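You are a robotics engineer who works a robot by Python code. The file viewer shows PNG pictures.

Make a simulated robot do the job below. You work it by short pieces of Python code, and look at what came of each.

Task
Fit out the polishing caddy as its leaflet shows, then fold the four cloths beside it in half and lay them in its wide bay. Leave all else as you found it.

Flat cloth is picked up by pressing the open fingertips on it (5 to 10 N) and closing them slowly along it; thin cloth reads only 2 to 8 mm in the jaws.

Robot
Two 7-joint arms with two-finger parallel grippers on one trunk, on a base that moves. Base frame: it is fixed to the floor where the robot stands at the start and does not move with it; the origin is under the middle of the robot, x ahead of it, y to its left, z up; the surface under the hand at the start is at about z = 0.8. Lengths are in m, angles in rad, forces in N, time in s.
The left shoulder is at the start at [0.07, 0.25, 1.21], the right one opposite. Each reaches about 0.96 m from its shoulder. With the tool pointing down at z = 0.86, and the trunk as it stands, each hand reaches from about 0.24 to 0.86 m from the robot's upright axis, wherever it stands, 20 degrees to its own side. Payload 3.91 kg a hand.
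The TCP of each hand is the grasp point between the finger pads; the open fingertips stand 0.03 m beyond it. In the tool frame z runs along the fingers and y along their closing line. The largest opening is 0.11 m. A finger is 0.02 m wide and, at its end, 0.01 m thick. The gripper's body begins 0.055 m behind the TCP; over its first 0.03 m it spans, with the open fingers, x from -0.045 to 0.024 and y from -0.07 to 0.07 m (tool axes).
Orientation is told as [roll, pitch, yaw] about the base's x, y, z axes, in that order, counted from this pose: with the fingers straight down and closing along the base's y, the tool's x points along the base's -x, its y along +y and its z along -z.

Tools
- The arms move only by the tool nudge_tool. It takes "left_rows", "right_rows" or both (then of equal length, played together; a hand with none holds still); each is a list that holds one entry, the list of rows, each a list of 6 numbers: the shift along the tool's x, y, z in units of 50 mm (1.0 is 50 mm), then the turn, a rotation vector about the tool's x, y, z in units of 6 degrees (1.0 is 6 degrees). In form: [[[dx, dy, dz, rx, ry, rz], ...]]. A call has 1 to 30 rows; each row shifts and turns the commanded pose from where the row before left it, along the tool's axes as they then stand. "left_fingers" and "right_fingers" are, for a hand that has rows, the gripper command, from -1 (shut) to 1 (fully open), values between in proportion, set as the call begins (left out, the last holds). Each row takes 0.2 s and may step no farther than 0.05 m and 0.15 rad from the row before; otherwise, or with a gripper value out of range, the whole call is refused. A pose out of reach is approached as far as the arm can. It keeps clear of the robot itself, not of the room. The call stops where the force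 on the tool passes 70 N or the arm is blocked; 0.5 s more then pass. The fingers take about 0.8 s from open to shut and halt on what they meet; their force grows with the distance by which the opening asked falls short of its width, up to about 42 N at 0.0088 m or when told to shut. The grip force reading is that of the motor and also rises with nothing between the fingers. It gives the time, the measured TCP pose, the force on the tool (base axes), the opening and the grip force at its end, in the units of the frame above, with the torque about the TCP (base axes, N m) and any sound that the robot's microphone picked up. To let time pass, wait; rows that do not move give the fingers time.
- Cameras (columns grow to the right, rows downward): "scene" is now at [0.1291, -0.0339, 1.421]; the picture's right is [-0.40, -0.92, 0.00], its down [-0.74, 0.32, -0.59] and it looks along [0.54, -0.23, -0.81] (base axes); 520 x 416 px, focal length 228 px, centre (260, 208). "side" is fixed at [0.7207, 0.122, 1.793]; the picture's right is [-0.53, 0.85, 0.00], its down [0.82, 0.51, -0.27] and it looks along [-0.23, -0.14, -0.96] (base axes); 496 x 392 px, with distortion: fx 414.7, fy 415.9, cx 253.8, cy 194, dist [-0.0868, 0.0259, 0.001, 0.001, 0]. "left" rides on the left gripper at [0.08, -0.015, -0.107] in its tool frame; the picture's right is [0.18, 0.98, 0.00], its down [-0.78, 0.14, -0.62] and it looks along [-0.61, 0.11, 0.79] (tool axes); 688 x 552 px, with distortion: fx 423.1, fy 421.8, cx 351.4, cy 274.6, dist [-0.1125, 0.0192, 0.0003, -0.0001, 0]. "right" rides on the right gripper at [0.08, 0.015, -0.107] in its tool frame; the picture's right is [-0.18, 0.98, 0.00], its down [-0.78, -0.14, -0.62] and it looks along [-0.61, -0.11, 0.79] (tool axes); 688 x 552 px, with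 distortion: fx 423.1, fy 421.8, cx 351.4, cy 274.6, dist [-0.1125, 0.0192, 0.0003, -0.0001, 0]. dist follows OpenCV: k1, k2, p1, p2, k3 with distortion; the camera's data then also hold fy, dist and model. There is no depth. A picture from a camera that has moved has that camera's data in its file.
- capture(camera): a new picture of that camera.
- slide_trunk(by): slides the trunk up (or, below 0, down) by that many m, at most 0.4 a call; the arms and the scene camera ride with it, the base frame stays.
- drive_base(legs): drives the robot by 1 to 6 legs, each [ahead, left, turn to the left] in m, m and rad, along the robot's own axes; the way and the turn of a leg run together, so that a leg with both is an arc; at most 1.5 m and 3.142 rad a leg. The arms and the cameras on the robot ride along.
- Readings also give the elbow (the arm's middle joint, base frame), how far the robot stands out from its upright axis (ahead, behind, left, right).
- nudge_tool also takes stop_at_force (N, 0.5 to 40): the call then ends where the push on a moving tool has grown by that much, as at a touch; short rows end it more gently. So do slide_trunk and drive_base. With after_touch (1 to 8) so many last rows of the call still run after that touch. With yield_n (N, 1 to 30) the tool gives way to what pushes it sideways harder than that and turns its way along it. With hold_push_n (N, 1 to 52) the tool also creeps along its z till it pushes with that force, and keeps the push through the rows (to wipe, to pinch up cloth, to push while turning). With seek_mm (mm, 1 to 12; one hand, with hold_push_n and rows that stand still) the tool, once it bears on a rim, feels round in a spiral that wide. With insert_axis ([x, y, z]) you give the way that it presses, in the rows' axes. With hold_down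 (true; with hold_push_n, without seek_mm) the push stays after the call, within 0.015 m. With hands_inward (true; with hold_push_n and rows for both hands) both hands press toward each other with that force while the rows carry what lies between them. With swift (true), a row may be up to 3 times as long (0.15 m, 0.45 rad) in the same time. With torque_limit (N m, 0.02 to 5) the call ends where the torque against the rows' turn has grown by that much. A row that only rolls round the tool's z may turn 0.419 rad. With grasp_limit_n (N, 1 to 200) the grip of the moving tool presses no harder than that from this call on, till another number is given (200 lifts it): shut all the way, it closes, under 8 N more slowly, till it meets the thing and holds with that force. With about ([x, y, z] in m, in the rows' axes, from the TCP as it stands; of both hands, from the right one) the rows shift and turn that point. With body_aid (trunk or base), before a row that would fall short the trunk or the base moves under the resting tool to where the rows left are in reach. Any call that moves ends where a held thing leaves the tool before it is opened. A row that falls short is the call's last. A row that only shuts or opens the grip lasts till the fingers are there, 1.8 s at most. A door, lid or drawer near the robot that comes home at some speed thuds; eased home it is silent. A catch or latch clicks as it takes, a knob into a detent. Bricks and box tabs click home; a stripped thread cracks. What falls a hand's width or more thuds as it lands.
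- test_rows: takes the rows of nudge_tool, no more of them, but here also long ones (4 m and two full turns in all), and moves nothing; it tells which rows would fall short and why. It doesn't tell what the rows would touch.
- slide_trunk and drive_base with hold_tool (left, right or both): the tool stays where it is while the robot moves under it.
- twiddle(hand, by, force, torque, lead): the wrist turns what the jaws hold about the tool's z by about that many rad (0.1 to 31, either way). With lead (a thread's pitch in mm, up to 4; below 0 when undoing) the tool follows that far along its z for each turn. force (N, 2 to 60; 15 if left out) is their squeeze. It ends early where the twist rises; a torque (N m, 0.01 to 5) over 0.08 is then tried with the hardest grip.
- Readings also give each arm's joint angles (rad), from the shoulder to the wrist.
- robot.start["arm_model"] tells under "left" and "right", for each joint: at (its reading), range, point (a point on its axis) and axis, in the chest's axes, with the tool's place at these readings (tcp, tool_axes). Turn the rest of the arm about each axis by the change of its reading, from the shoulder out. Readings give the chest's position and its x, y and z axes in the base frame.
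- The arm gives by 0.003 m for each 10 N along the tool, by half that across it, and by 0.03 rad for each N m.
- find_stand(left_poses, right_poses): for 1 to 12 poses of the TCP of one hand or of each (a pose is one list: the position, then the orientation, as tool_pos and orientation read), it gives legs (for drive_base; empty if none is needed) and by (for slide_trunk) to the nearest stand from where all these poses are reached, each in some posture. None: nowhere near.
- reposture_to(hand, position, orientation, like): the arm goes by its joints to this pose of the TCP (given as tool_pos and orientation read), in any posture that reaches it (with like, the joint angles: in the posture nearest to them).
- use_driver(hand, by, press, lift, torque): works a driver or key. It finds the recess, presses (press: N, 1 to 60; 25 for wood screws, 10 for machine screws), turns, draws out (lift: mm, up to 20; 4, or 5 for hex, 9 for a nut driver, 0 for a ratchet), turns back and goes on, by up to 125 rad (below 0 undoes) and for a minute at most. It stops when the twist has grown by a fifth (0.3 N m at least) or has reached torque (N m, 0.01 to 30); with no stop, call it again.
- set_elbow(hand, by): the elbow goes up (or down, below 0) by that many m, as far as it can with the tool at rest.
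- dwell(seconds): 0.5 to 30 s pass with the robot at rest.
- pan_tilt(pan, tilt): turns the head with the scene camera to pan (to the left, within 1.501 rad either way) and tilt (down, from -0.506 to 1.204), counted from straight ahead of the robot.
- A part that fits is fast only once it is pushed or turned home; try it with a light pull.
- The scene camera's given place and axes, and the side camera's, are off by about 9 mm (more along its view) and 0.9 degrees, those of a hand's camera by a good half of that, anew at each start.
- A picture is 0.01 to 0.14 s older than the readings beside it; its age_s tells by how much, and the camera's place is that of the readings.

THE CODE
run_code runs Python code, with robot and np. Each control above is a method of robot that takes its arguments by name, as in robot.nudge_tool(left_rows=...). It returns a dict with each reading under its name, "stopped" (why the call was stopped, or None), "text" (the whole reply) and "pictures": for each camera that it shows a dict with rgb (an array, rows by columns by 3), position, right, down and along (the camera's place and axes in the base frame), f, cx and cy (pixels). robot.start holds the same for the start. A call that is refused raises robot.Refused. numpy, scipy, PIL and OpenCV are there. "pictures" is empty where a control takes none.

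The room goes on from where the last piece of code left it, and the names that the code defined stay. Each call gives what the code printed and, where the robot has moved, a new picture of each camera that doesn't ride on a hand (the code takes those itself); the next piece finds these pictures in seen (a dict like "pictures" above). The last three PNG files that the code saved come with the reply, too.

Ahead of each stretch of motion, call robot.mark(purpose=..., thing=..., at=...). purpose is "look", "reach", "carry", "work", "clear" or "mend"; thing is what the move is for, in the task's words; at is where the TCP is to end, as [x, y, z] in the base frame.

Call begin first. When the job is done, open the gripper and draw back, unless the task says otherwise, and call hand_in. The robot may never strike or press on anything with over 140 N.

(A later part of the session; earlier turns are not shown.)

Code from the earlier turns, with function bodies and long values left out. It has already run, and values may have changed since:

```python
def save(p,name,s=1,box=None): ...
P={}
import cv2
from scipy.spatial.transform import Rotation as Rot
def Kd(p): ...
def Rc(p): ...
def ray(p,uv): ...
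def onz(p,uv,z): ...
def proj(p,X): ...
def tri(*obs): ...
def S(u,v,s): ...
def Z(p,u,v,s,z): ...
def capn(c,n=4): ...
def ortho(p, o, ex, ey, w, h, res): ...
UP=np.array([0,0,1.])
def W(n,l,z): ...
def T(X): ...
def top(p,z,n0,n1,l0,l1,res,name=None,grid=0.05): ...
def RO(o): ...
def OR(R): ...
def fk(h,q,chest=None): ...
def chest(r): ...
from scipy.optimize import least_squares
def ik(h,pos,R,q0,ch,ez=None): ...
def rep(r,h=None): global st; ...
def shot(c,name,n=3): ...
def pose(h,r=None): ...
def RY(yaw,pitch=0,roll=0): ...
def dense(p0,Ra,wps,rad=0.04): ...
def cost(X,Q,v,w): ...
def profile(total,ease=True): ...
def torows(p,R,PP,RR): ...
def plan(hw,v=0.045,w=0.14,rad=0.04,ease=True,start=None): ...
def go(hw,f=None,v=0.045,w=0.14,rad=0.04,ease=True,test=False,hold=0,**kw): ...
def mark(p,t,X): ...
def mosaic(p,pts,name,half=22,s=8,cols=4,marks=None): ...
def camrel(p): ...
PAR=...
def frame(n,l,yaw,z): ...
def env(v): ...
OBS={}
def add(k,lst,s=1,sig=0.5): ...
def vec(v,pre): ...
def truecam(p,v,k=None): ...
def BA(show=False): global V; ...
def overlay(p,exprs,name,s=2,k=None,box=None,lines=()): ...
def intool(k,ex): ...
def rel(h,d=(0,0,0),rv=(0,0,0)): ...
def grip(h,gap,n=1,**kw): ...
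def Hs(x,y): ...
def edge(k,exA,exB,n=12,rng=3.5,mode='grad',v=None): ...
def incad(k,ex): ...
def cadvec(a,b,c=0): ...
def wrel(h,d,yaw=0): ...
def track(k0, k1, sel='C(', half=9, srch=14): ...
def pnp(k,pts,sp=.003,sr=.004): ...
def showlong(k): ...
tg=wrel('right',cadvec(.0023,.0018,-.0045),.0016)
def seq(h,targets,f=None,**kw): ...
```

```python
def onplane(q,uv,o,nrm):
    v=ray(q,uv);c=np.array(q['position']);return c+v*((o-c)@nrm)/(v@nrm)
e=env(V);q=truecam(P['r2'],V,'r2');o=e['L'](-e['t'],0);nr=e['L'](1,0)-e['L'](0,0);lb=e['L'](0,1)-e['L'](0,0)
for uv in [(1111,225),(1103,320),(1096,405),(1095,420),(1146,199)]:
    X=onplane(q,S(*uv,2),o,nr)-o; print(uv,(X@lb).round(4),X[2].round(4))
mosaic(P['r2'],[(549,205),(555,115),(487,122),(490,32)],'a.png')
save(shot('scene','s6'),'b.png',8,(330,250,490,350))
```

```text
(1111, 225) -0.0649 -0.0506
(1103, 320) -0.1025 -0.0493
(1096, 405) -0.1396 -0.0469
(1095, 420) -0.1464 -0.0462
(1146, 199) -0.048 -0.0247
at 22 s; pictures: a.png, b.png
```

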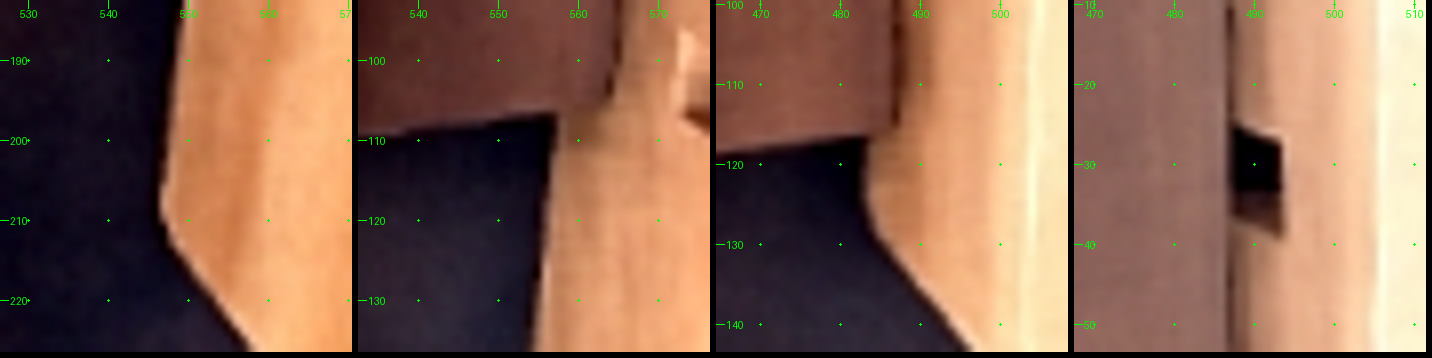

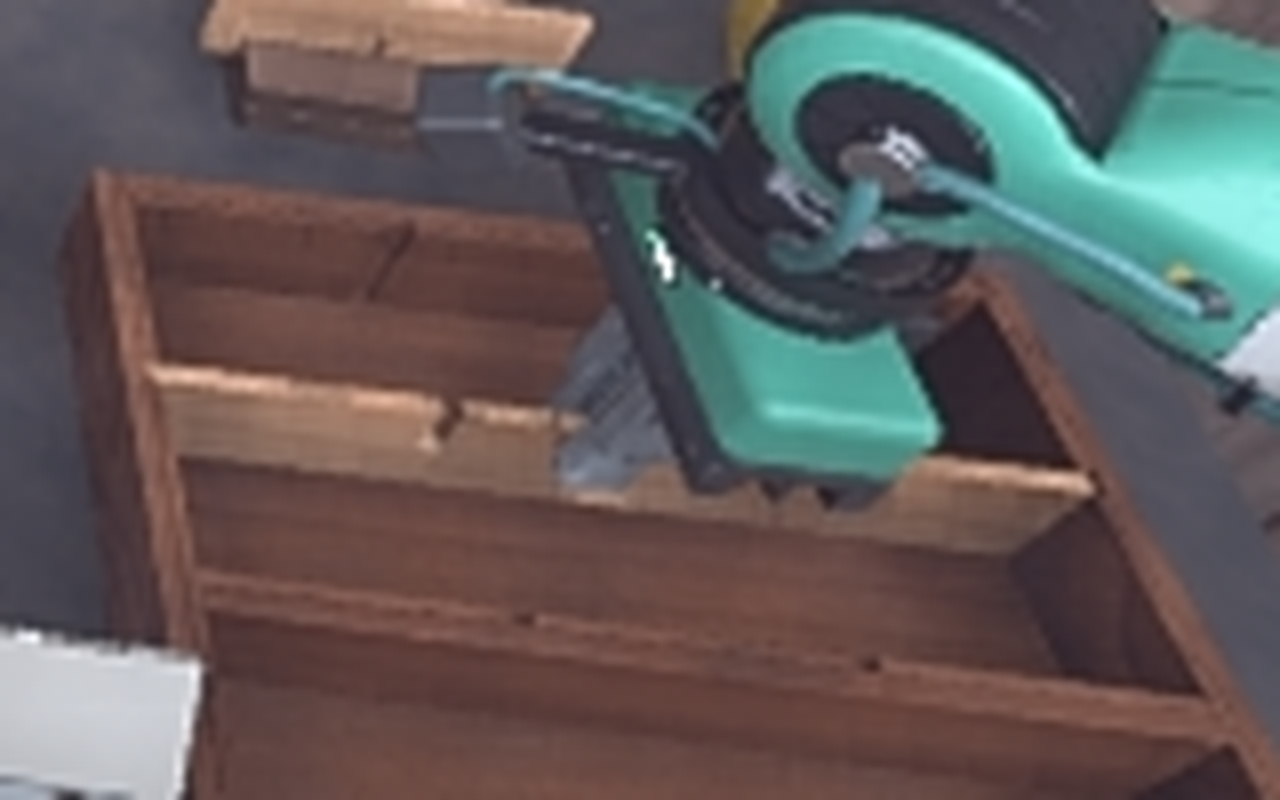

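```python
e=env(V)
p0,Ra=pose('right')
mark('clear','the long divider',p0+UP*0.05)
grip('right',0.028)
off=vec(V,'r4_t')
GA=e['A'](0,0.019,0.0105)-off; YA=0.213-np.pi/2
mark('reach','the first short divider',GA)
go({'right':[(p0+UP*0.06,Ra,0.03),(GA+UP*0.055,RY(YA),0.03),(GA,RY(YA))]},v=0.035)
p=shot('right','r9')
ex=['A(-t,Sh)','A(t,Sh)','B(-t,Sh)','B(t,Sh)','A(-t,0)','A(t,0)','C(Do,Wo)','C(D+tl,c+s)','C(D+tl,c-s)']
uv=overlay(p,ex,'a.png'); print([(e,np.round(u,1).tolist()) for e,u in zip(ex,uv)])
mosaic(p,[np.mean(uv[i:i+2],0) for i in (0,2,7)],'b.png')
```

```text
right T=[ 0.5871 -0.3429  0.8643] o=[ 0.003 -0.002 -1.299] F=[-0.1, 0.1, -0.1] M=[-0.01, -0.01, 0.01] gap=0.0277 gf=0.1 q=[ 0.76  1.17 -1.05  2.06 -1.95  1.49 -0.72] el=[ 0.34 -0.62  1.09]
t=22.4 stopped=None base=[0.1034, 0.0031, 0.3] chest z=1.210 ["right joints allow a turn about the tool's z of: [4.014, -2.269]"]
right T=[ 0.7564 -0.2965  0.8694] o=[ 0.     0.    -1.351] F=[-0.3, 0.2, -0.1] M=[-0.03, -0.04, 0.01] gap=0.0277 gf=0.0 q=[ 0.98  0.79 -1.06  1.52 -1.98  1.61 -0.87] el=[ 0.46 -0.52  1.06]
t=25.5 stopped=None base=[0.1034, 0.0031, 0.3] chest z=1.210 ["right joints allow a turn about the tool's z of: [4.189, -2.094]"]
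[('A(-t,Sh)', [323.3, 92.0]), ('A(t,Sh)', [344.2, 88.3]), ('B(-t,Sh)', [527.7, 59.6]), ('B(t,Sh)', [548.7, 56.8]), ('A(-t,0)', [361.9, 285.0]), ('A(t,0)', [377.5, 282.8]), ('C(Do,Wo)', [-135.3, -74.9]), ('C(D+tl,c+s)', [75.5, 263.6]), ('C(D+tl,c-s)', [86.5, 278.4])]
at 26 s; pictures: scene, side, a.png, b.png
```

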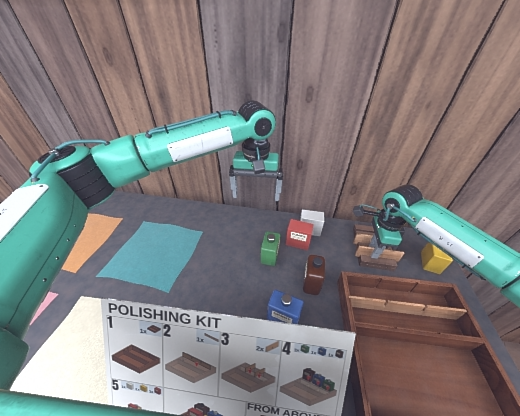

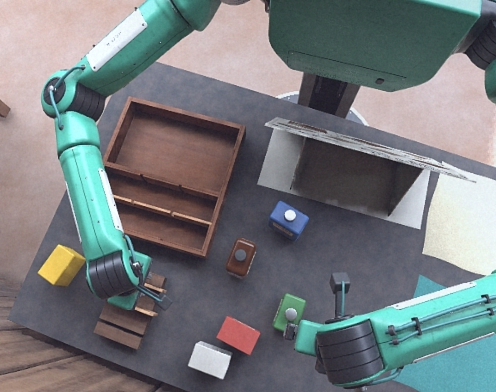

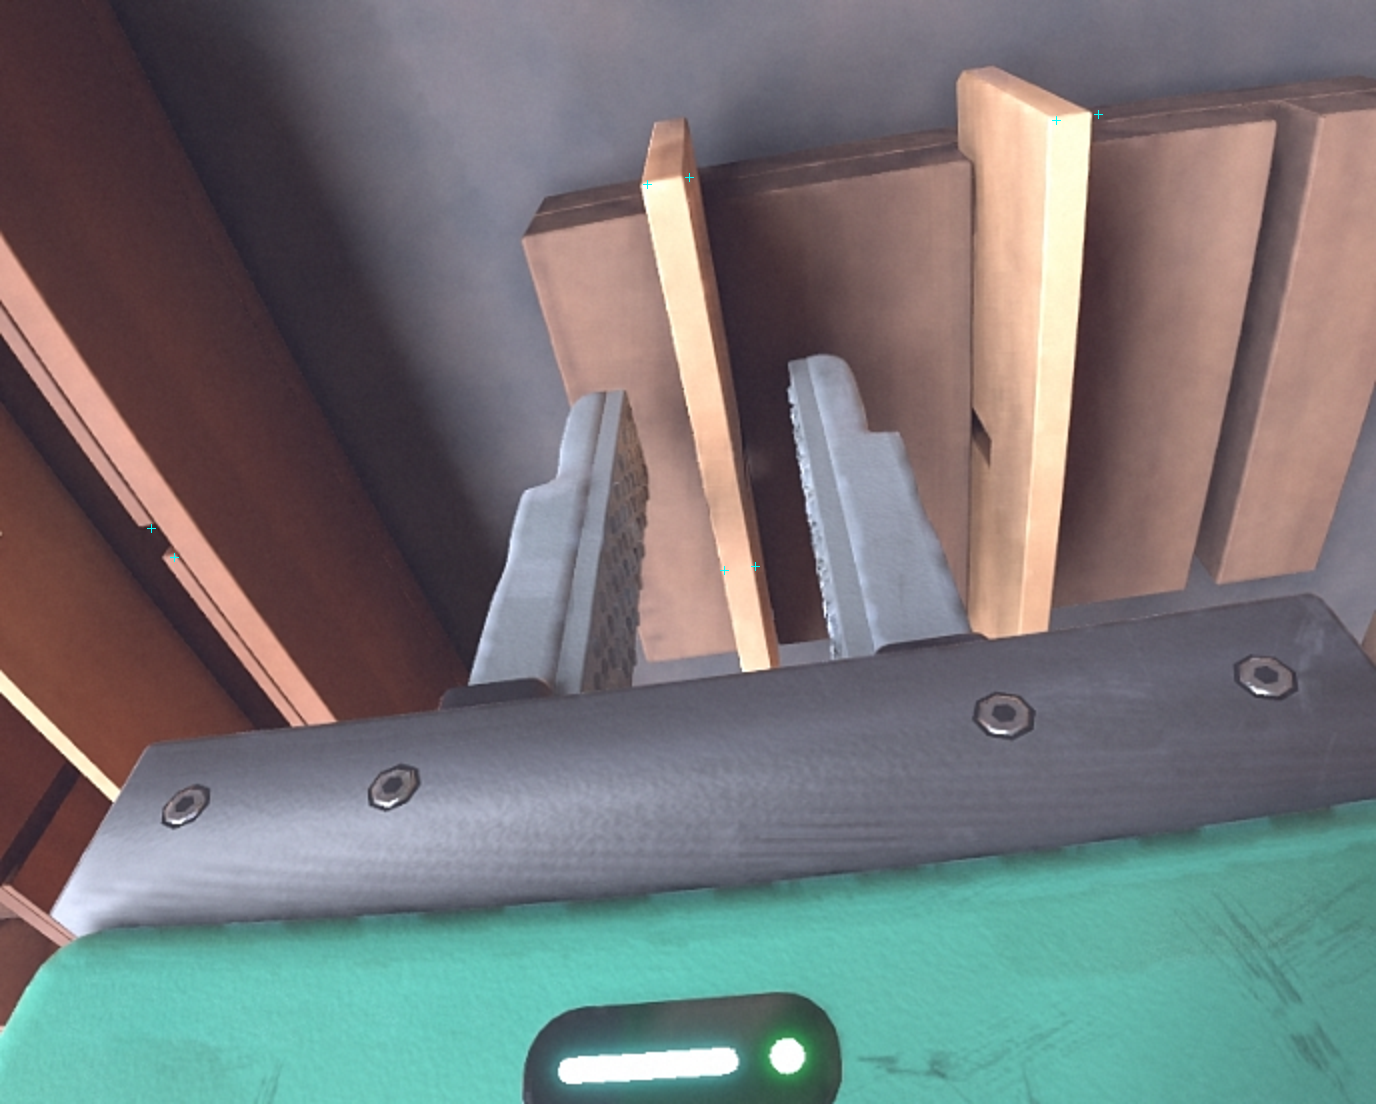

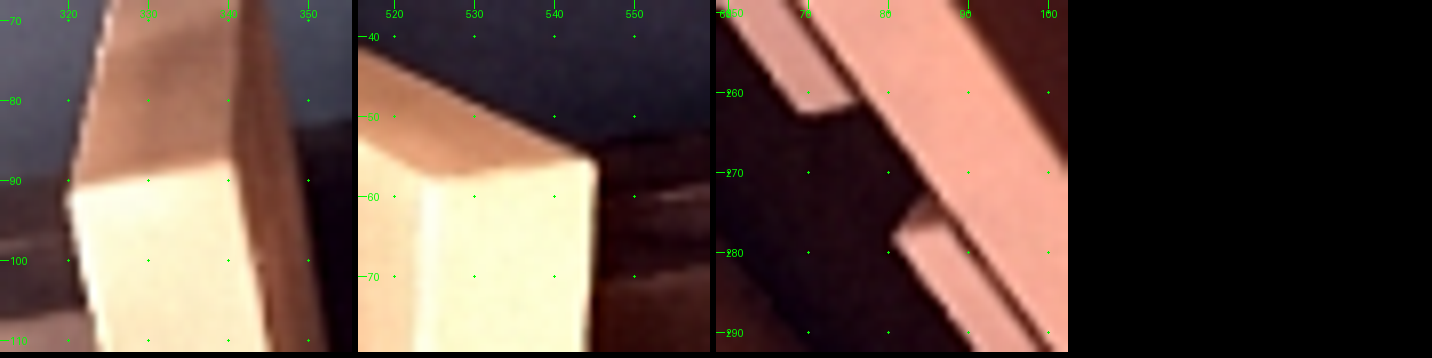

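```python
add('r9',[('A(-t,Sh)',319.6,91),('A(t,Sh)',340.6,87),('B(-t,Sh)',524.2,58.4),('B(t,Sh)',545.5,55),('C(D+tl,c+s)',76.8,260.8),('C(D,c+s)',69,263.1),('C(D+tl,c-s)',87.8,275.8),('C(D,c-s)',80.3,277.8)])
grip('right',0)
p0,Ra=pose('right'); e=env(V)
TA=e['C'](-0.019,-V['c'],0.0105+0.047+0.007)+np.array([.0007,0,0])
mark('carry','the first short divider',TA-UP*0.055)
go({'right':[(p0+UP*0.075,Ra,0.04),(TA+UP*0.024,RY(V['cyaw']),0.02),(TA,RY(V['cyaw']))]},v=0.035)
p=shot('right','r10')
ex=['C(-D,-c-s)','C(-D,-c+s)','C(D,-c-s)','C(D,-c+s)','C(-D,c-s)','C(-D,c+s)','C(D,c-s)','C(D,c+s)','C(D,-Wi)','C(-D,-Wi)','C(s,-Wi)','C(-s,-Wi)','C(Do,-Wo)','C(-Do,-Wi)']
uv=overlay(p,ex,'a.png'); print([(e,np.round(u,1).tolist()) for e,u in zip(ex,uv)])
mosaic(p,[np.mean(uv[i:i+2],0) for i in (0,4,6,10)]+[uv[8],uv[9],(330,89),(335,60)],'b.png')
```

```text
right T=[ 0.7564 -0.2965  0.8704] o=[-0.001  0.002 -1.351] F=[-0.5, 0.1, 0.2] M=[-0.02, -0.06, 0.0] gap=0.0046 gf=41.7 q=[ 0.98  0.79 -1.06  1.52 -1.98  1.61 -0.87] el=[ 0.46 -0.52  1.06]
t=26.3 stopped=None base=[0.1034, 0.0031, 0.3] chest z=1.210 ["right joints allow a turn about the tool's z of: [4.189, -2.094]"]
right T=[ 0.5692 -0.394   0.9198] o=[-0.003 -0.004  0.269] F=[-0.7, -0.1, -0.5] M=[0.02, -0.08, 0.01] gap=0.0046 gf=42.6 q=[ 0.87  1.36 -1.08  2.13 -1.8   1.47 -2.37] el=[ 0.3  -0.65  1.15]
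t=30.4 stopped=None base=[0.1034, 0.0031, 0.298] chest z=1.210 ["right joints allow a turn about the tool's z of: [5.411, -0.524]"]
[('C(-D,-c-s)', [323.6, 63.5]), ('C(-D,-c+s)', [342.5, 59.8]), ('C(D,-c-s)', [374.2, 311.7]), ('C(D,-c+s)', [387.2, 309.9]), ('C(-D,c-s)', [585.1, 21.3]), ('C(-D,c+s)', [603.9, 18.9]), ('C(D,c-s)', [553.1, 286.4]), ('C(D,c+s)', [566.2, 284.5]), ('C(D,-Wi)', [217.8, 332.5]), ('C(-D,-Wi)', [105.6, 113.4]), ('C(s,-Wi)', [172.8, 247.5]), ('C(-s,-Wi)', [166.6, 235.5]), ('C(Do,-Wo)', [207.1, 348.0]), ('C(-Do,-Wi)', [92.2, 85.5])]
at 30 s; pictures: scene, side, a.png, b.png
```

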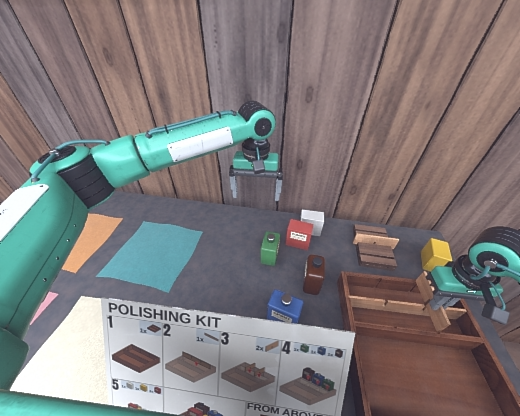

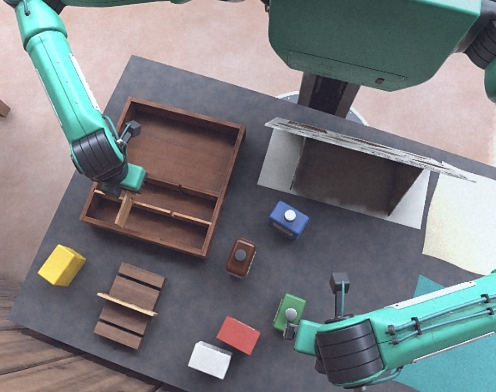

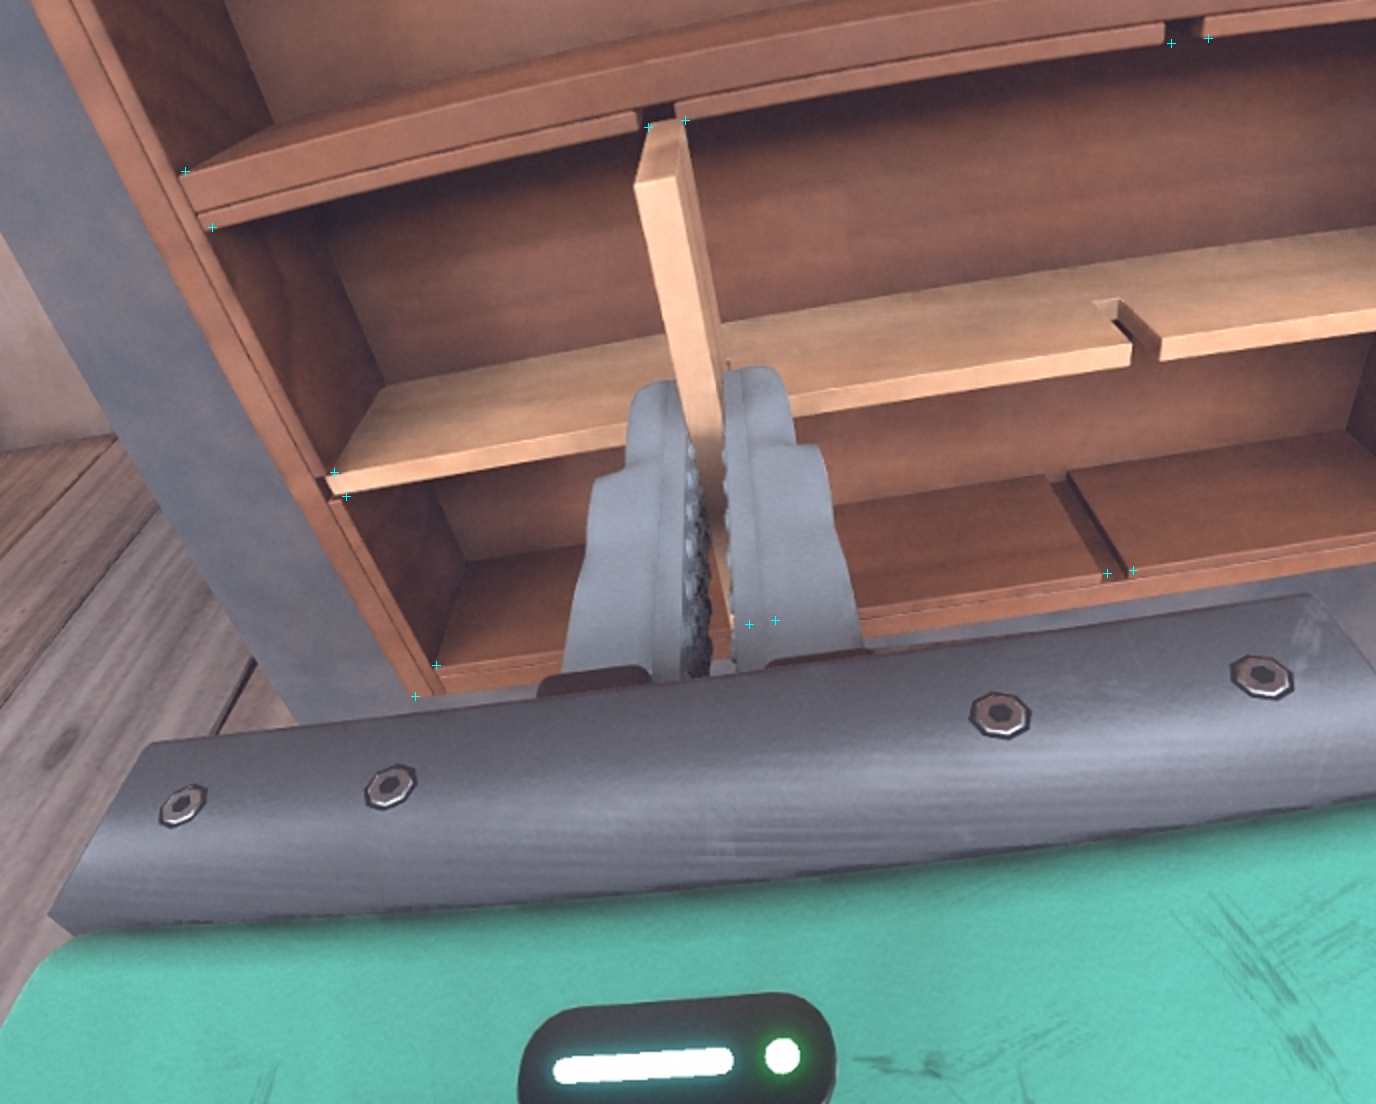

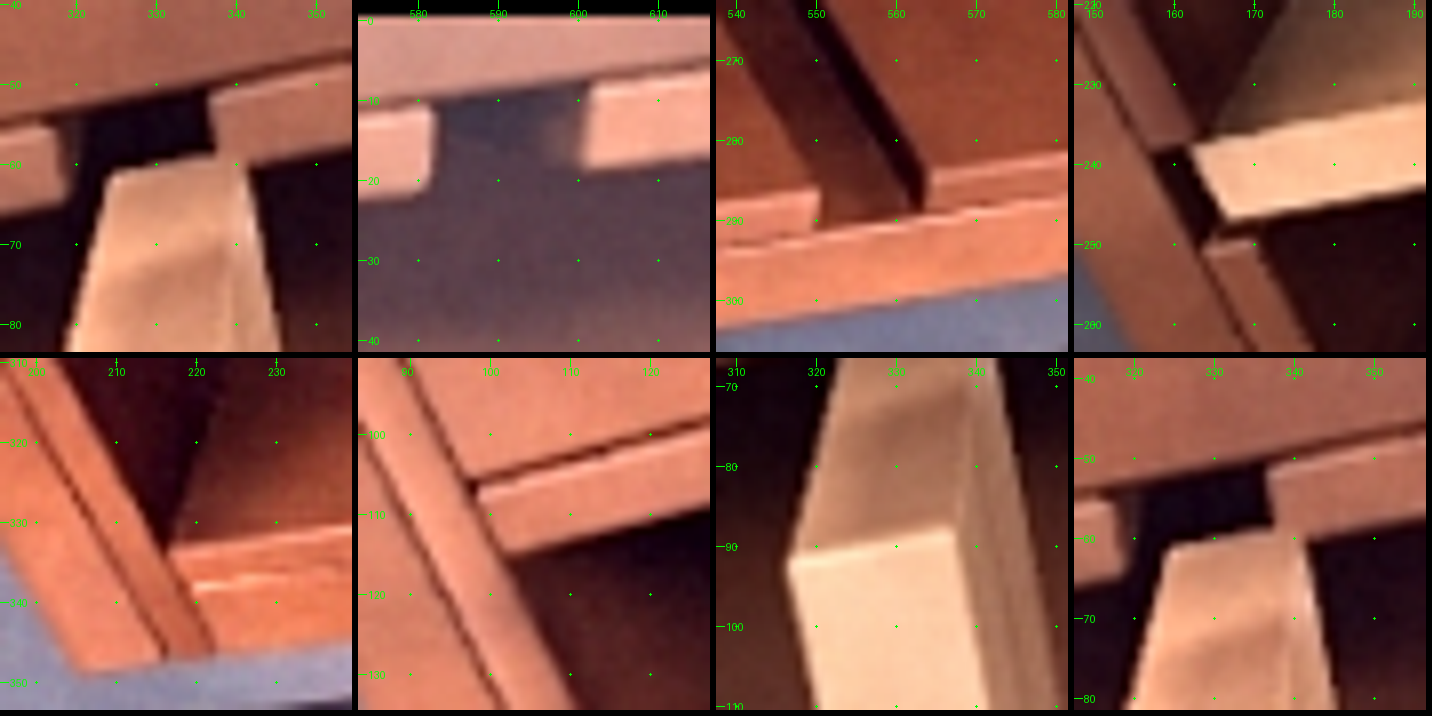

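```python
PAR.update(ax=(0.049,.002),ay=(0,.0003),az=(.011,.002),aw=(0,.003),la=(0,.001),lb=(0,.001),lz=(-.0015,.001))
def Hs2(pre,x,y,z=0): return 'F(%sx+(%s),%sy+%sw*(%sx+(%s))+(%s),%sz+(%s))'%(pre,x,pre,pre,pre,x,y,pre,z)
add('r10',[('C(-D,-c-s)',319,64),('C(-D-tl,-c-s)',317.2,54.3),('C(-D-tl,-c+s)',336.3,50.6),('C(-D,c-s)',581.6,21.3),('C(-D-tl,c-s)',582,10.5),('C(-D,c+s)',600.3,18.9),('C(-D-tl,c+s)',601.3,8),
('C(D,c-s)',550.5,286),('C(D,c+s)',563.6,284.2),('C(D+tl,c-s)',550,291),('C(D+tl,c+s)',563.2,289),('C(-s,-Wi-tl)',157,238.5),('C(s,-Wi-tl)',163.5,250),('C(s,-Wi)',169.8,249),('C(D,-Wi)',216,333.3),('C(Do,-Wo)',205.5,349.6),('C(-D,-Wi)',102.4,115.6),
(Hs2('a',0,'-t'),316.3,92),(Hs2('a',0,'t'),337.3,87.6)])
add('r10',[('C(la-t,lb+c-nw/2,lz)',1131,343),('C(la-t,lb+c+nw/2,lz)',1161,339),('C(la+t,lb+c-nw/2,lz)',1129,366),('C(la+t,lb+c+nw/2,lz)',1161,361)],2,.6)
BA()
def showshort(k,pre):
    for x in('0','-Sh','-2*Sh'): print(x,(incad(k,Hs2(pre,x,0,.047))*1000).round(1),' slots b=+-%.1f'%(V['c']*1000))
showshort('r10','a')
```

```text
r1 rms 0.26 [] [-0.0008  0.0001 -0.0013] [ 0.0036 -0.0022 -0.0012]
r2 rms 0.45 [('C(-Dw,-Wi)', [-1.6, 0.5]), ('C(-Dw-tw,-Wo)', [1.8, 0.0])] [-0.0002 -0.0002  0.0001] [0.0015 0.0011 0.0016]
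right rms 1.46 [('C(-Dw,-Wi)', [-1.6, -2.5])] [ 0.001   0.001  -0.0005] [ 0.0006 -0.001   0.0003]
left rms 0.46 [] [ 0.0009 -0.0051  0.001 ] [-0.0002 -0.001  -0.0019]
side rms 0.32 [] [0. 0. 0.] [0. 0. 0.]
scene4 rms 0.57 [] [0. 0. 0.] [0. 0. 0.]
s5 rms 0.50 [] [0. 0. 0.] [0. 0. 0.]
r3 rms 0.28 [] [0.0009 0.0006 0.0013] [ 0.0028 -0.0005  0.0035]
r5 rms 0.23 [] [-0.0006 -0.0003 -0.0005] [ 0.0021  0.0021 -0.    ]
r4 rms 0.33 [] [0.0003 0.0003 0.0001] [-0.0001  0.0001  0.0008]
r9 rms 0.17 [] [ 0.0005 -0.0001  0.001 ] [-0.0008  0.0018 -0.0002]
r10 rms 0.31 [] [-0.0005  0.0008 -0.0006] [ 0.0036 -0.0012 -0.0022]
cn=0.5855(0.5), cl=-0.3449(0.5), cyaw=0.2707(1.7), zt=0.8549(1.1), Wi=0.1451(0.4), D=0.0651(0.2), tl=0.0038(0.1), tw=0.0079(0.1), c=0.0493(0.1), sw=0.0073(0.1), H=0.0481(0.5), Dw=0.2495(0.9), ztab=0.7966(1.8), Ln=0.8667(0.6), Ll=-0.3158(0.7), Lyaw=0.2172(2.3), Lh=0.1484(0.5), zd=0.8590(1.1), td=0.0057(0.1), nw=0.0069(0.1), An=0.7570(0.5), Al=-0.3154(0.6), Ayaw=0.2131(3.1), Bn=0.8120(0.5), Bl=-0.3159(0.6), Byaw=0.2167(3.0), Sh=0.0679(0.2), fx=0.0105(0.6), fz=0.0297(0.9), rightt0=-0.0052(0.7), rightr0=0.0003(1.7), rightt1=-0.0040(0.3), rightr1=0.0079(1.7), rightt2=0.0006(1.0), rightr2=0.0052(1.4), leftt0=0.0098(0.9), leftr0=-0.0014(4.1), leftt1=0.0038(0.7), leftr1=-0.0015(3.5), leftt2=0.0001(1.0), leftr2=-0.0056(2.5), sidet0=0.0007(5.4), sider0=0.0058(5.2), sidet1=0.0012(5.4), sider1=-0.0013(5.5), sidet2=-0.0011(3.5), sider2=0.0077(3.3), scenet0=0.0102(4.5), scener0=-0.0068(5.5), scenet1=0.0036(4.7), scener1=0.0026(5.3), scenet2=-0.0014(3.5), scener2=-0.0022(4.8), fg=0.0008(0.1), hx=-0.0015(0.6), hy=-0.0001(0.2), hz=0.0117(1.5), hw=-0.0008(2.8), hp=0.0001(5.0), ax=0.0495(0.7), ay=-0.0001(0.2), az=0.0104(1.7), aw=-0.0006(2.8), la=0.0002(0.5), lb=0.0002(0.4), lz=-0.0012(0.8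)
0 [-68.  -47.4   6.7]  slots b=+-49.3
-Sh [ -0.1 -47.6   7.1]  slots b=+-49.3
-2*Sh [ 67.8 -47.8   7.5]  slots b=+-49.3
at 30 s; pictures: none, as the robot has not moved
```

```python
tg=wrel('right',cadvec(.0001,-.0017,-.0042),.003)
go({'right':[tg]},v=0.003,ease=False)
shot('right','r11'); pnp('r11',track('r10','r11')); showshort('r11','a')
def insert_short(k,pre,bt):
    m=incad(k,Hs2(pre,'-Sh',0,.047)); da,db=-m[0],bt-m[1]
    if max(abs(da),abs(db))>0.0012: print('off',da,db); return
    tot=m[2]+0.0485
    mark('work','a short divider',wrel('right',-UP*tot)[0])
    ds=[.002,.004,.006,.009,.013,.018,.023,.027,.031,.036,.041,.046]+list(tot+np.array([-.002,0,.0015,.003,.0045,.006]))
    seq('right',[wrel('right',cadvec(da,db,-d)) for d in ds],stop_at_force=10)
insert_short('r11','a',-V['c'])
save(shot('right','r12'),'a.png',2); pnp('r12',track('r10','r12')); showshort('r12','a')
```

```text
right T=[ 0.5699 -0.3958  0.9151] o=[-0.003 -0.004  0.267] F=[0.3, 0.3, -0.7] M=[-0.04, 0.05, 0.01] gap=0.0046 gf=42.5 q=[ 0.86  1.36 -1.08  2.12 -1.81  1.46 -2.38] el=[ 0.3  -0.65  1.15]
t=31.0 stopped=None base=[0.1034, 0.0031, 0.3] chest z=1.210 ["right joints allow a turn about the tool's z of: [5.411, -0.524]"]
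r11 19 pts rms 0.98 [-0.0007  0.0009 -0.0003] [ 0.0021 -0.0046 -0.0012]
0 [-67.4 -49.1   2.1]  slots b=+-49.3
-Sh [  0.5 -49.4   2.7]  slots b=+-49.3
-2*Sh [ 68.4 -49.7   3.3]  slots b=+-49.3
right T=[ 0.5694 -0.3956  0.8656] o=[-0.005  0.004  0.267] F=[0.3, -0.1, 0.2] M=[0.01, -0.02, -0.01] gap=0.0046 gf=41.9 q=[ 0.79  1.32 -1.13  2.07 -1.89  1.38 -2.38] el=[ 0.3  -0.64  1.13]
t=35.1 stopped=stopped in row 18 (right hand): the force on the tool changed by as much as was asked; the commanded pose now lies on the row's line, as far along as the tool got base=[0.1034, 0.0031, 0.298] chest z=1.210 ["right joints allow a turn about the tool's z of: [5.411, -0.524]", "stopped in row 18 (right hand): the force on the tool changed by as much as was asked; the commanded pose now lies on the row's line, as far along as the tool got"]
r12 8 pts rms 0.51 [-0.0005  0.0016 -0.    ] [-0.0009 -0.0008 -0.0047]
0 [-68.1 -48.4 -46.5]  slots b=+-49.3
-Sh [ -0.2 -48.9 -46.7]  slots b=+-49.3
-2*Sh [ 67.7 -49.4 -47. ]  slots b=+-49.3
at 35 s; pictures: scene, side, a.png
```

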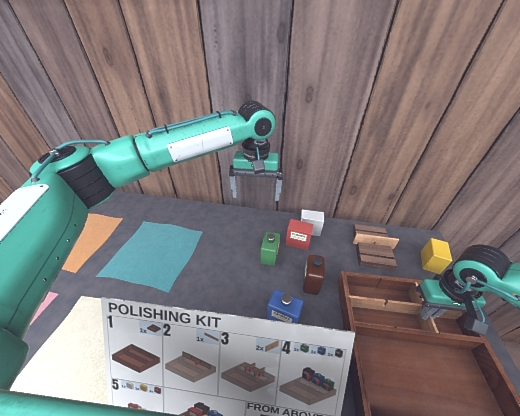

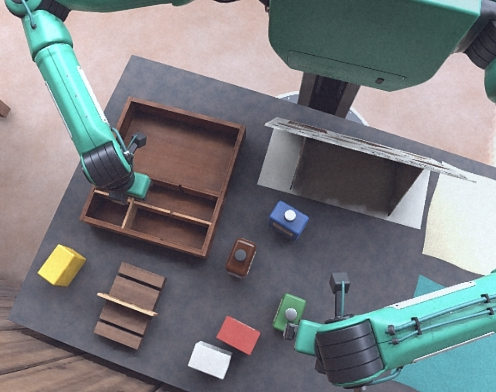

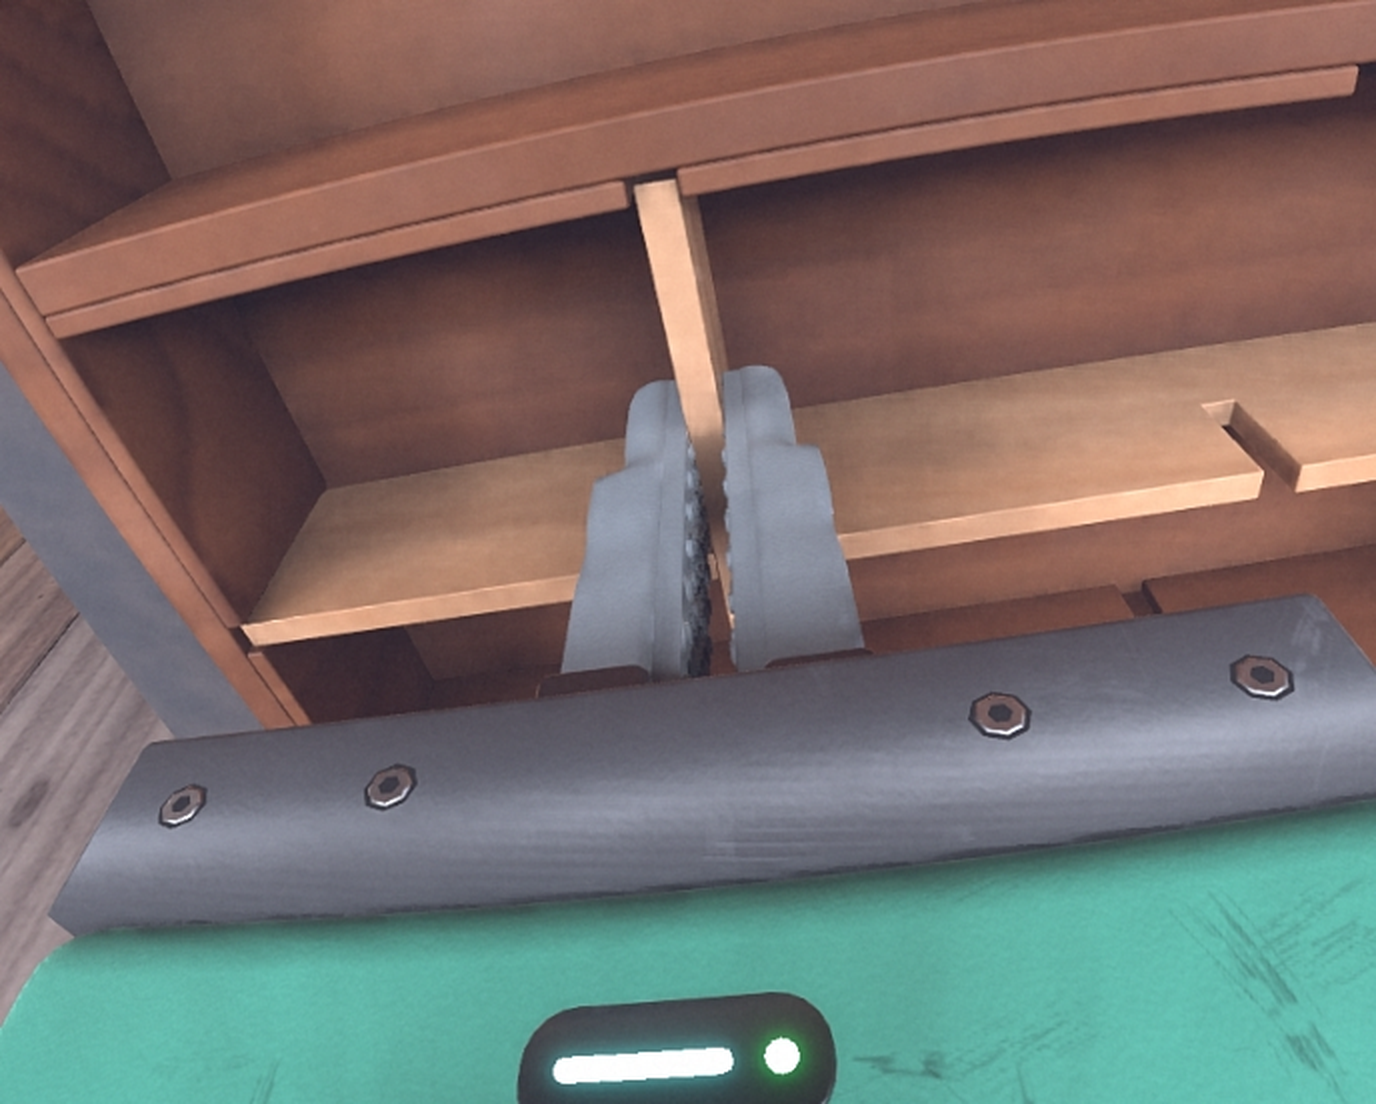

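```python
e=env(V)
p0,Ra=pose('right')
mark('clear','the first short divider',p0+UP*0.05)
grip('right',0.028)
GB=e['B'](0,0.019,0.0105)-np.array([.0004,0,0.0005]); YB=0.213-np.pi/2
mark('reach','the second short divider',GB)
go({'right':[(p0+UP*0.06,Ra,0.03),(GB+UP*0.05,RY(YB),0.03),(GB,RY(YB))]},v=0.035)
p=shot('right','r13')
ex=['B(-t,Sh)','B(t,Sh)','B(-t,0)','B(t,0)']
uv=overlay(p,ex,'a.png',s=1); print([(e,np.round(u,1).tolist()) for e,u in zip(ex,uv)]); print(intool('r13','B(0,Sh)'))
mosaic(p,[np.mean(uv[i:i+2],0) for i in (0,2)],'b.png')
```

```text
right T=[ 0.5688 -0.3956  0.8651] o=[-0.004 -0.002  0.274] F=[0.0, 0.2, 0.1] M=[-0.03, 0.01, 0.0] gap=0.0277 gf=0.0 q=[ 0.79  1.33 -1.13  2.07 -1.89  1.37 -2.38] el=[ 0.3  -0.64  1.14]
t=35.8 stopped=None base=[0.1034, 0.0031, 0.3] chest z=1.210 ["right joints allow a turn about the tool's z of: [5.411, -0.524]"]
right T=[ 0.8128 -0.2977  0.8698] o=[-0.005  0.002 -1.358] F=[-0.4, 0.1, 0.1] M=[-0.02, -0.06, 0.01] gap=0.0277 gf=0.1 q=[ 1.04  0.67 -1.04  1.29 -2.01  1.62 -1.  ] el=[ 0.49 -0.48  1.06]
t=39.7 stopped=None base=[0.1034, 0.0031, 0.3] chest z=1.210 ["right joints allow a turn about the tool's z of: [4.363, -1.92]"]
[('B(-t,Sh)', [314.0, 91.0]), ('B(t,Sh)', [334.7, 86.9]), ('B(-t,0)', [357.6, 283.7]), ('B(t,0)', [373.2, 281.5])]
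[ 0.0497 -0.0008  0.0109]
at 40 s; pictures: scene, side, a.png, b.png
```

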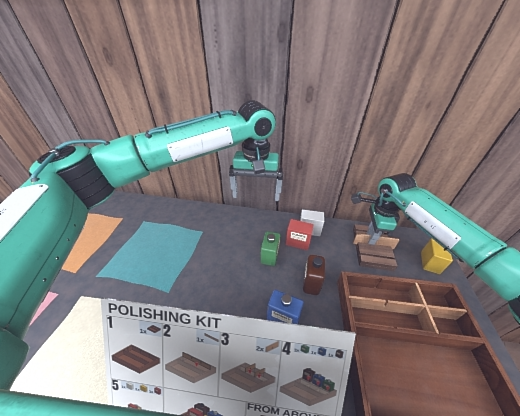

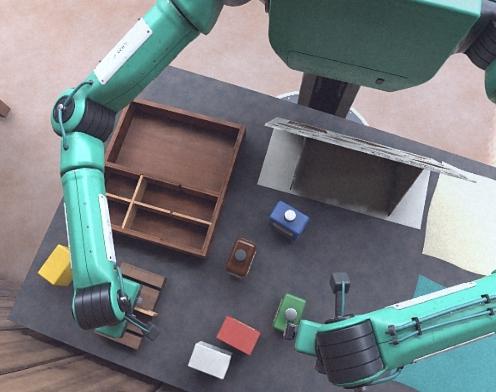

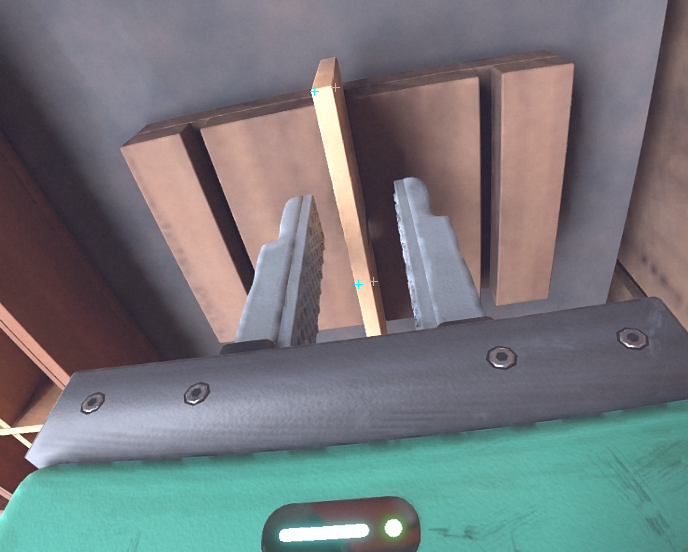

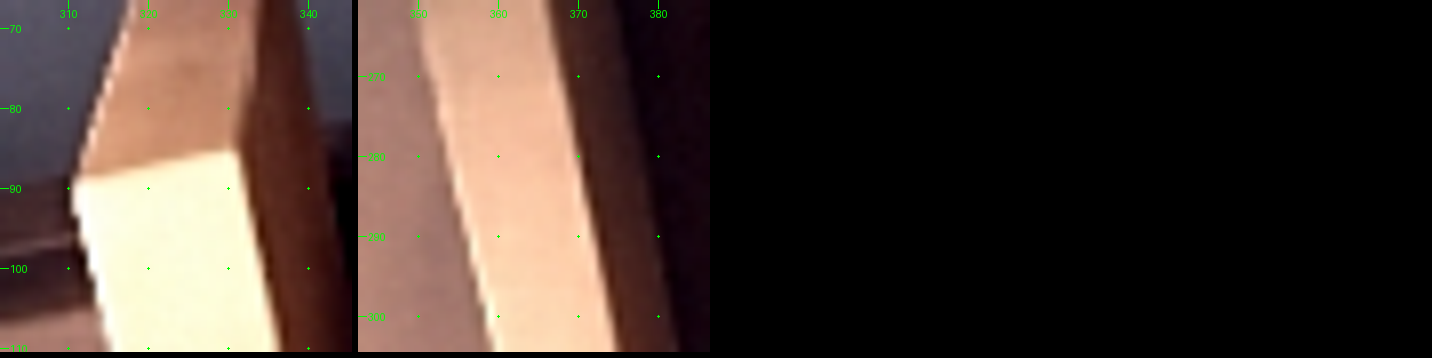

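```python
seq('right',[rel('right',(0.0005,-0.0016,0))]*4,f=0)
p0,Ra=pose('right'); e=env(V)
TB=e['C'](-0.0188,V['c']-0.001,0.0105+0.047+0.006)+np.array([.0005,-0.0003,0])
mark('carry','the second short divider',TB-UP*0.055)
go({'right':[(p0+UP*0.07,Ra,0.04),(TB+UP*0.024,RY(V['cyaw']),0.02),(TB,RY(V['cyaw']+.001))]},v=0.035)
p=shot('right','r14')
ex=['C(-D,-c-s)','C(-D,-c+s)','C(D,-c-s)','C(D,-c+s)','C(-D,c-s)','C(-D,c+s)','C(D,Wi)','C(-D,Wi)','C(s,Wi)','C(-s,Wi)','C(-s,-Wi)','C(-D,-Wi)']
uv=overlay(p,ex,'a.png'); print([(e,np.round(u,1).tolist()) for e,u in zip(ex,uv)])
mosaic(p,[np.mean(uv[i:i+2],0) for i in (0,2,4,8)]+[uv[6],uv[7],(330,89),uv[10]],'b.png')
```

```text
right T=[ 0.8113 -0.2972  0.8693] o=[-0.005  0.002 -1.356] F=[0.3, 0.2, 0.5] M=[-0.01, -0.04, 0.01] gap=0.0046 gf=42.1 q=[ 1.03  0.68 -1.04  1.29 -2.01  1.62 -0.99] el=[ 0.49 -0.48  1.05]
t=40.6 stopped=None base=[0.1034, 0.0031, 0.3] chest z=1.210 ["right joints allow a turn about the tool's z of: [4.363, -1.92]"]
right T=[ 0.564  -0.2971  0.9175] o=[0.    0.001 0.269] F=[-0.5, 0.2, -0.1] M=[-0.02, -0.05, 0.0] gap=0.0046 gf=42.1 q=[ 0.92  1.14 -1.12  2.19 -1.87  1.6  -2.13] el=[ 0.36 -0.61  1.11]
t=44.4 stopped=None base=[0.1034, 0.0031, 0.3] chest z=1.210 ["right joints allow a turn about the tool's z of: [5.236, -0.873]"]
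[('C(-D,-c-s)', [92.7, 119.8]), ('C(-D,-c+s)', [108.0, 115.9]), ('C(D,-c-s)', [208.6, 337.8]), ('C(D,-c+s)', [220.2, 336.3]), ('C(-D,c-s)', [326.3, 66.1]), ('C(-D,c+s)', [345.3, 62.4]), ('C(D,Wi)', [557.6, 289.4]), ('C(-D,Wi)', [591.3, 23.4]), ('C(s,Wi)', [572.7, 187.8]), ('C(-s,Wi)', [574.6, 173.3]), ('C(-s,-Wi)', [5.9, 269.5]), ('C(-D,-Wi)', [-72.7, 166.6])]
at 44 s; pictures: scene, side, a.png, b.png
```

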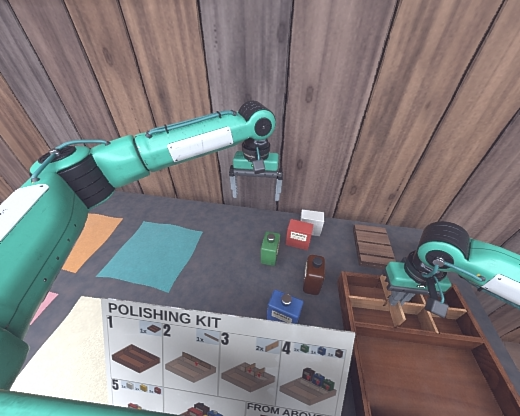

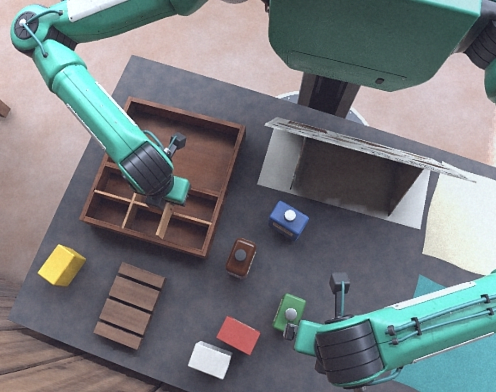

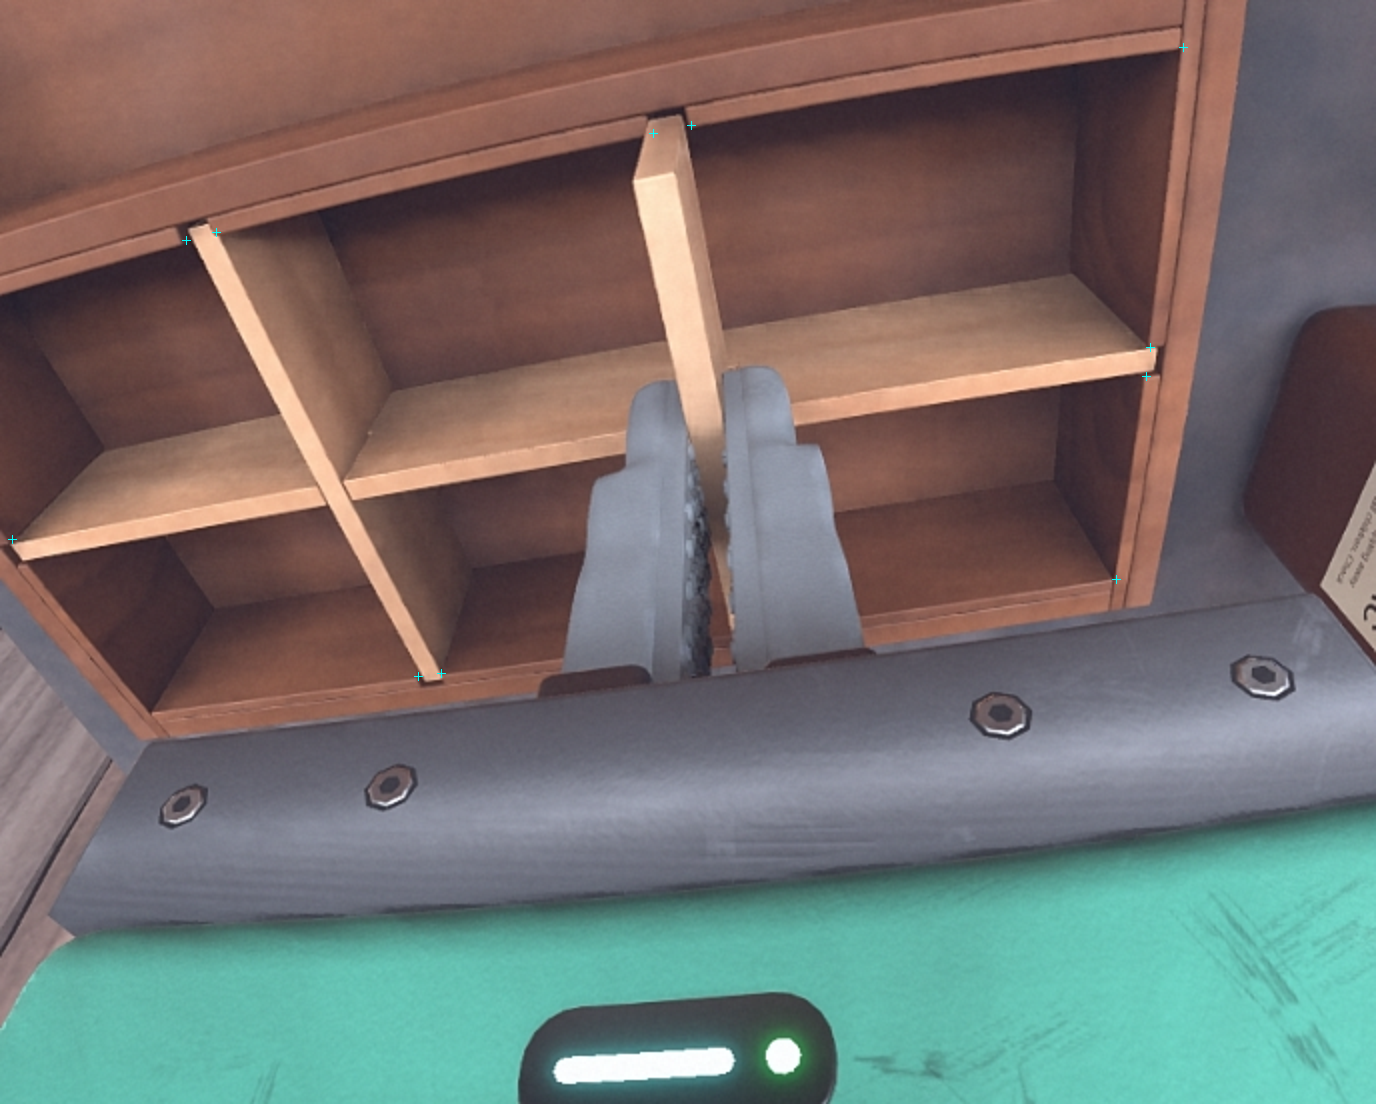

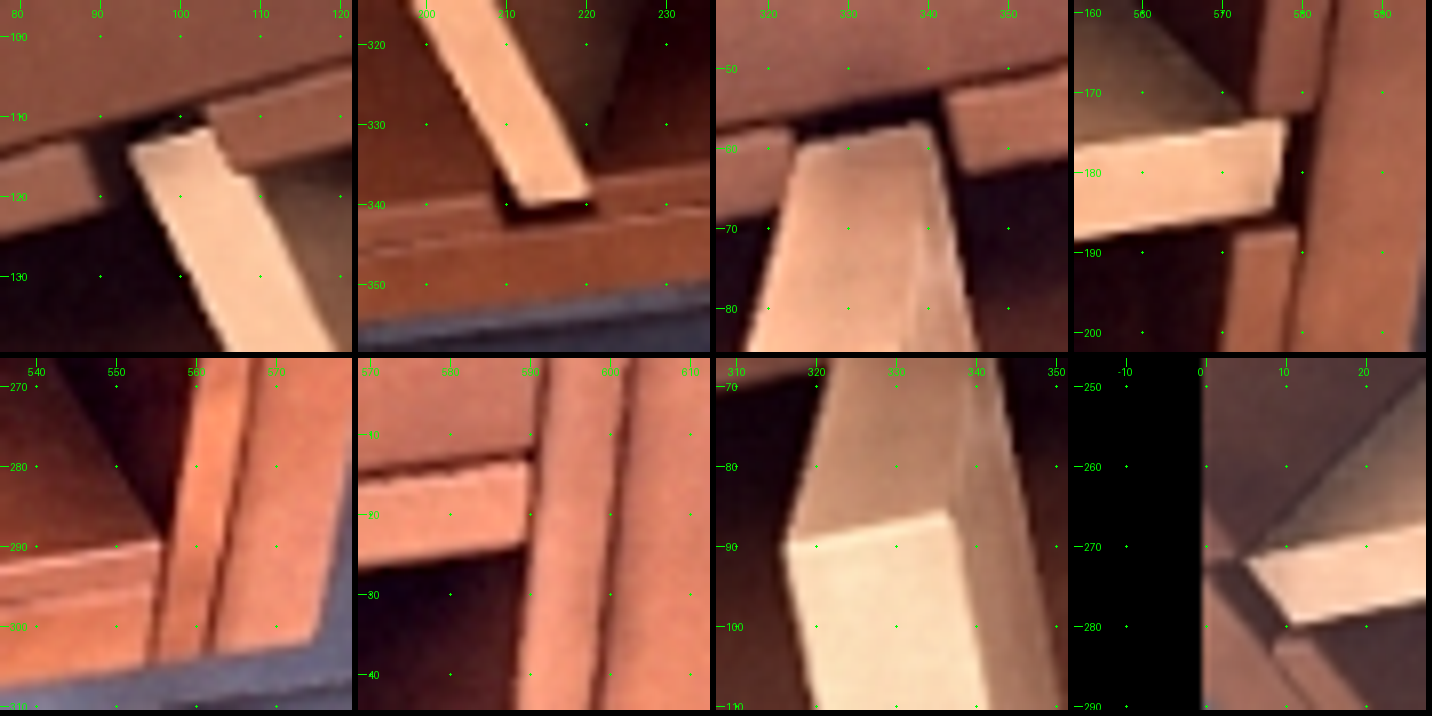

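```python
PAR.update(bx=(0.05,.002),by=(0,.0003),bz=(.0105,.001),bw=(0,.003))
add('r14',[('C(-D,-c-s)',91.6,121.3),('C(-D-tl,-c-s)',87.3,112.4),('C(-D-tl,-c+s)',102.6,108.5),('C(-D,-c+s)',106.6,117.6),('C(D+tl,-c-s)',209.8,343),('C(D+tl,-c+s)',221.6,341.4),('C(D,-c-s)',207.8,338.3),
('C(-D-tl,c-s)',322.8,56.5),('C(-D-tl,c+s)',341.8,52.3),('C(-D,c+s)',344.3,63.6),('C(-s,Wi)',573.6,173),('C(-s,Wi+tl)',582,172),('C(s,Wi)',571.4,187.6),('C(s,Wi+tl)',580,186.6),('C(D,Wi)',556.4,289),('C(Do,Wo)',574.5,301.5),('C(-D,Wi)',589.6,23.6),('C(s,-Wi)',13.5,281.6),
(Hs2('b',0,'-t'),315.8,89.5),(Hs2('b',0,'t'),336.8,85.4)])
import io,contextlib
with contextlib.redirect_stdout(io.StringIO()) as fo: BA()
print([l for l in fo.getvalue().split('\n') if l.startswith('r14')],V['bx'],V['bz'])
showshort('r14','b')
```

```text
['r14 rms 0.25 [] [-0.0002  0.0002 -0.    ] [ 0.0025  0.     -0.0014]'] 0.050093051974793995 0.010373812430135059
0 [-69.5  49.3   5.3]  slots b=+-49.3
-Sh [-1.6 49.1  5.3]  slots b=+-49.3
-2*Sh [66.3 48.9  5.2]  slots b=+-49.3
at 44 s; pictures: none, as the robot has not moved
```

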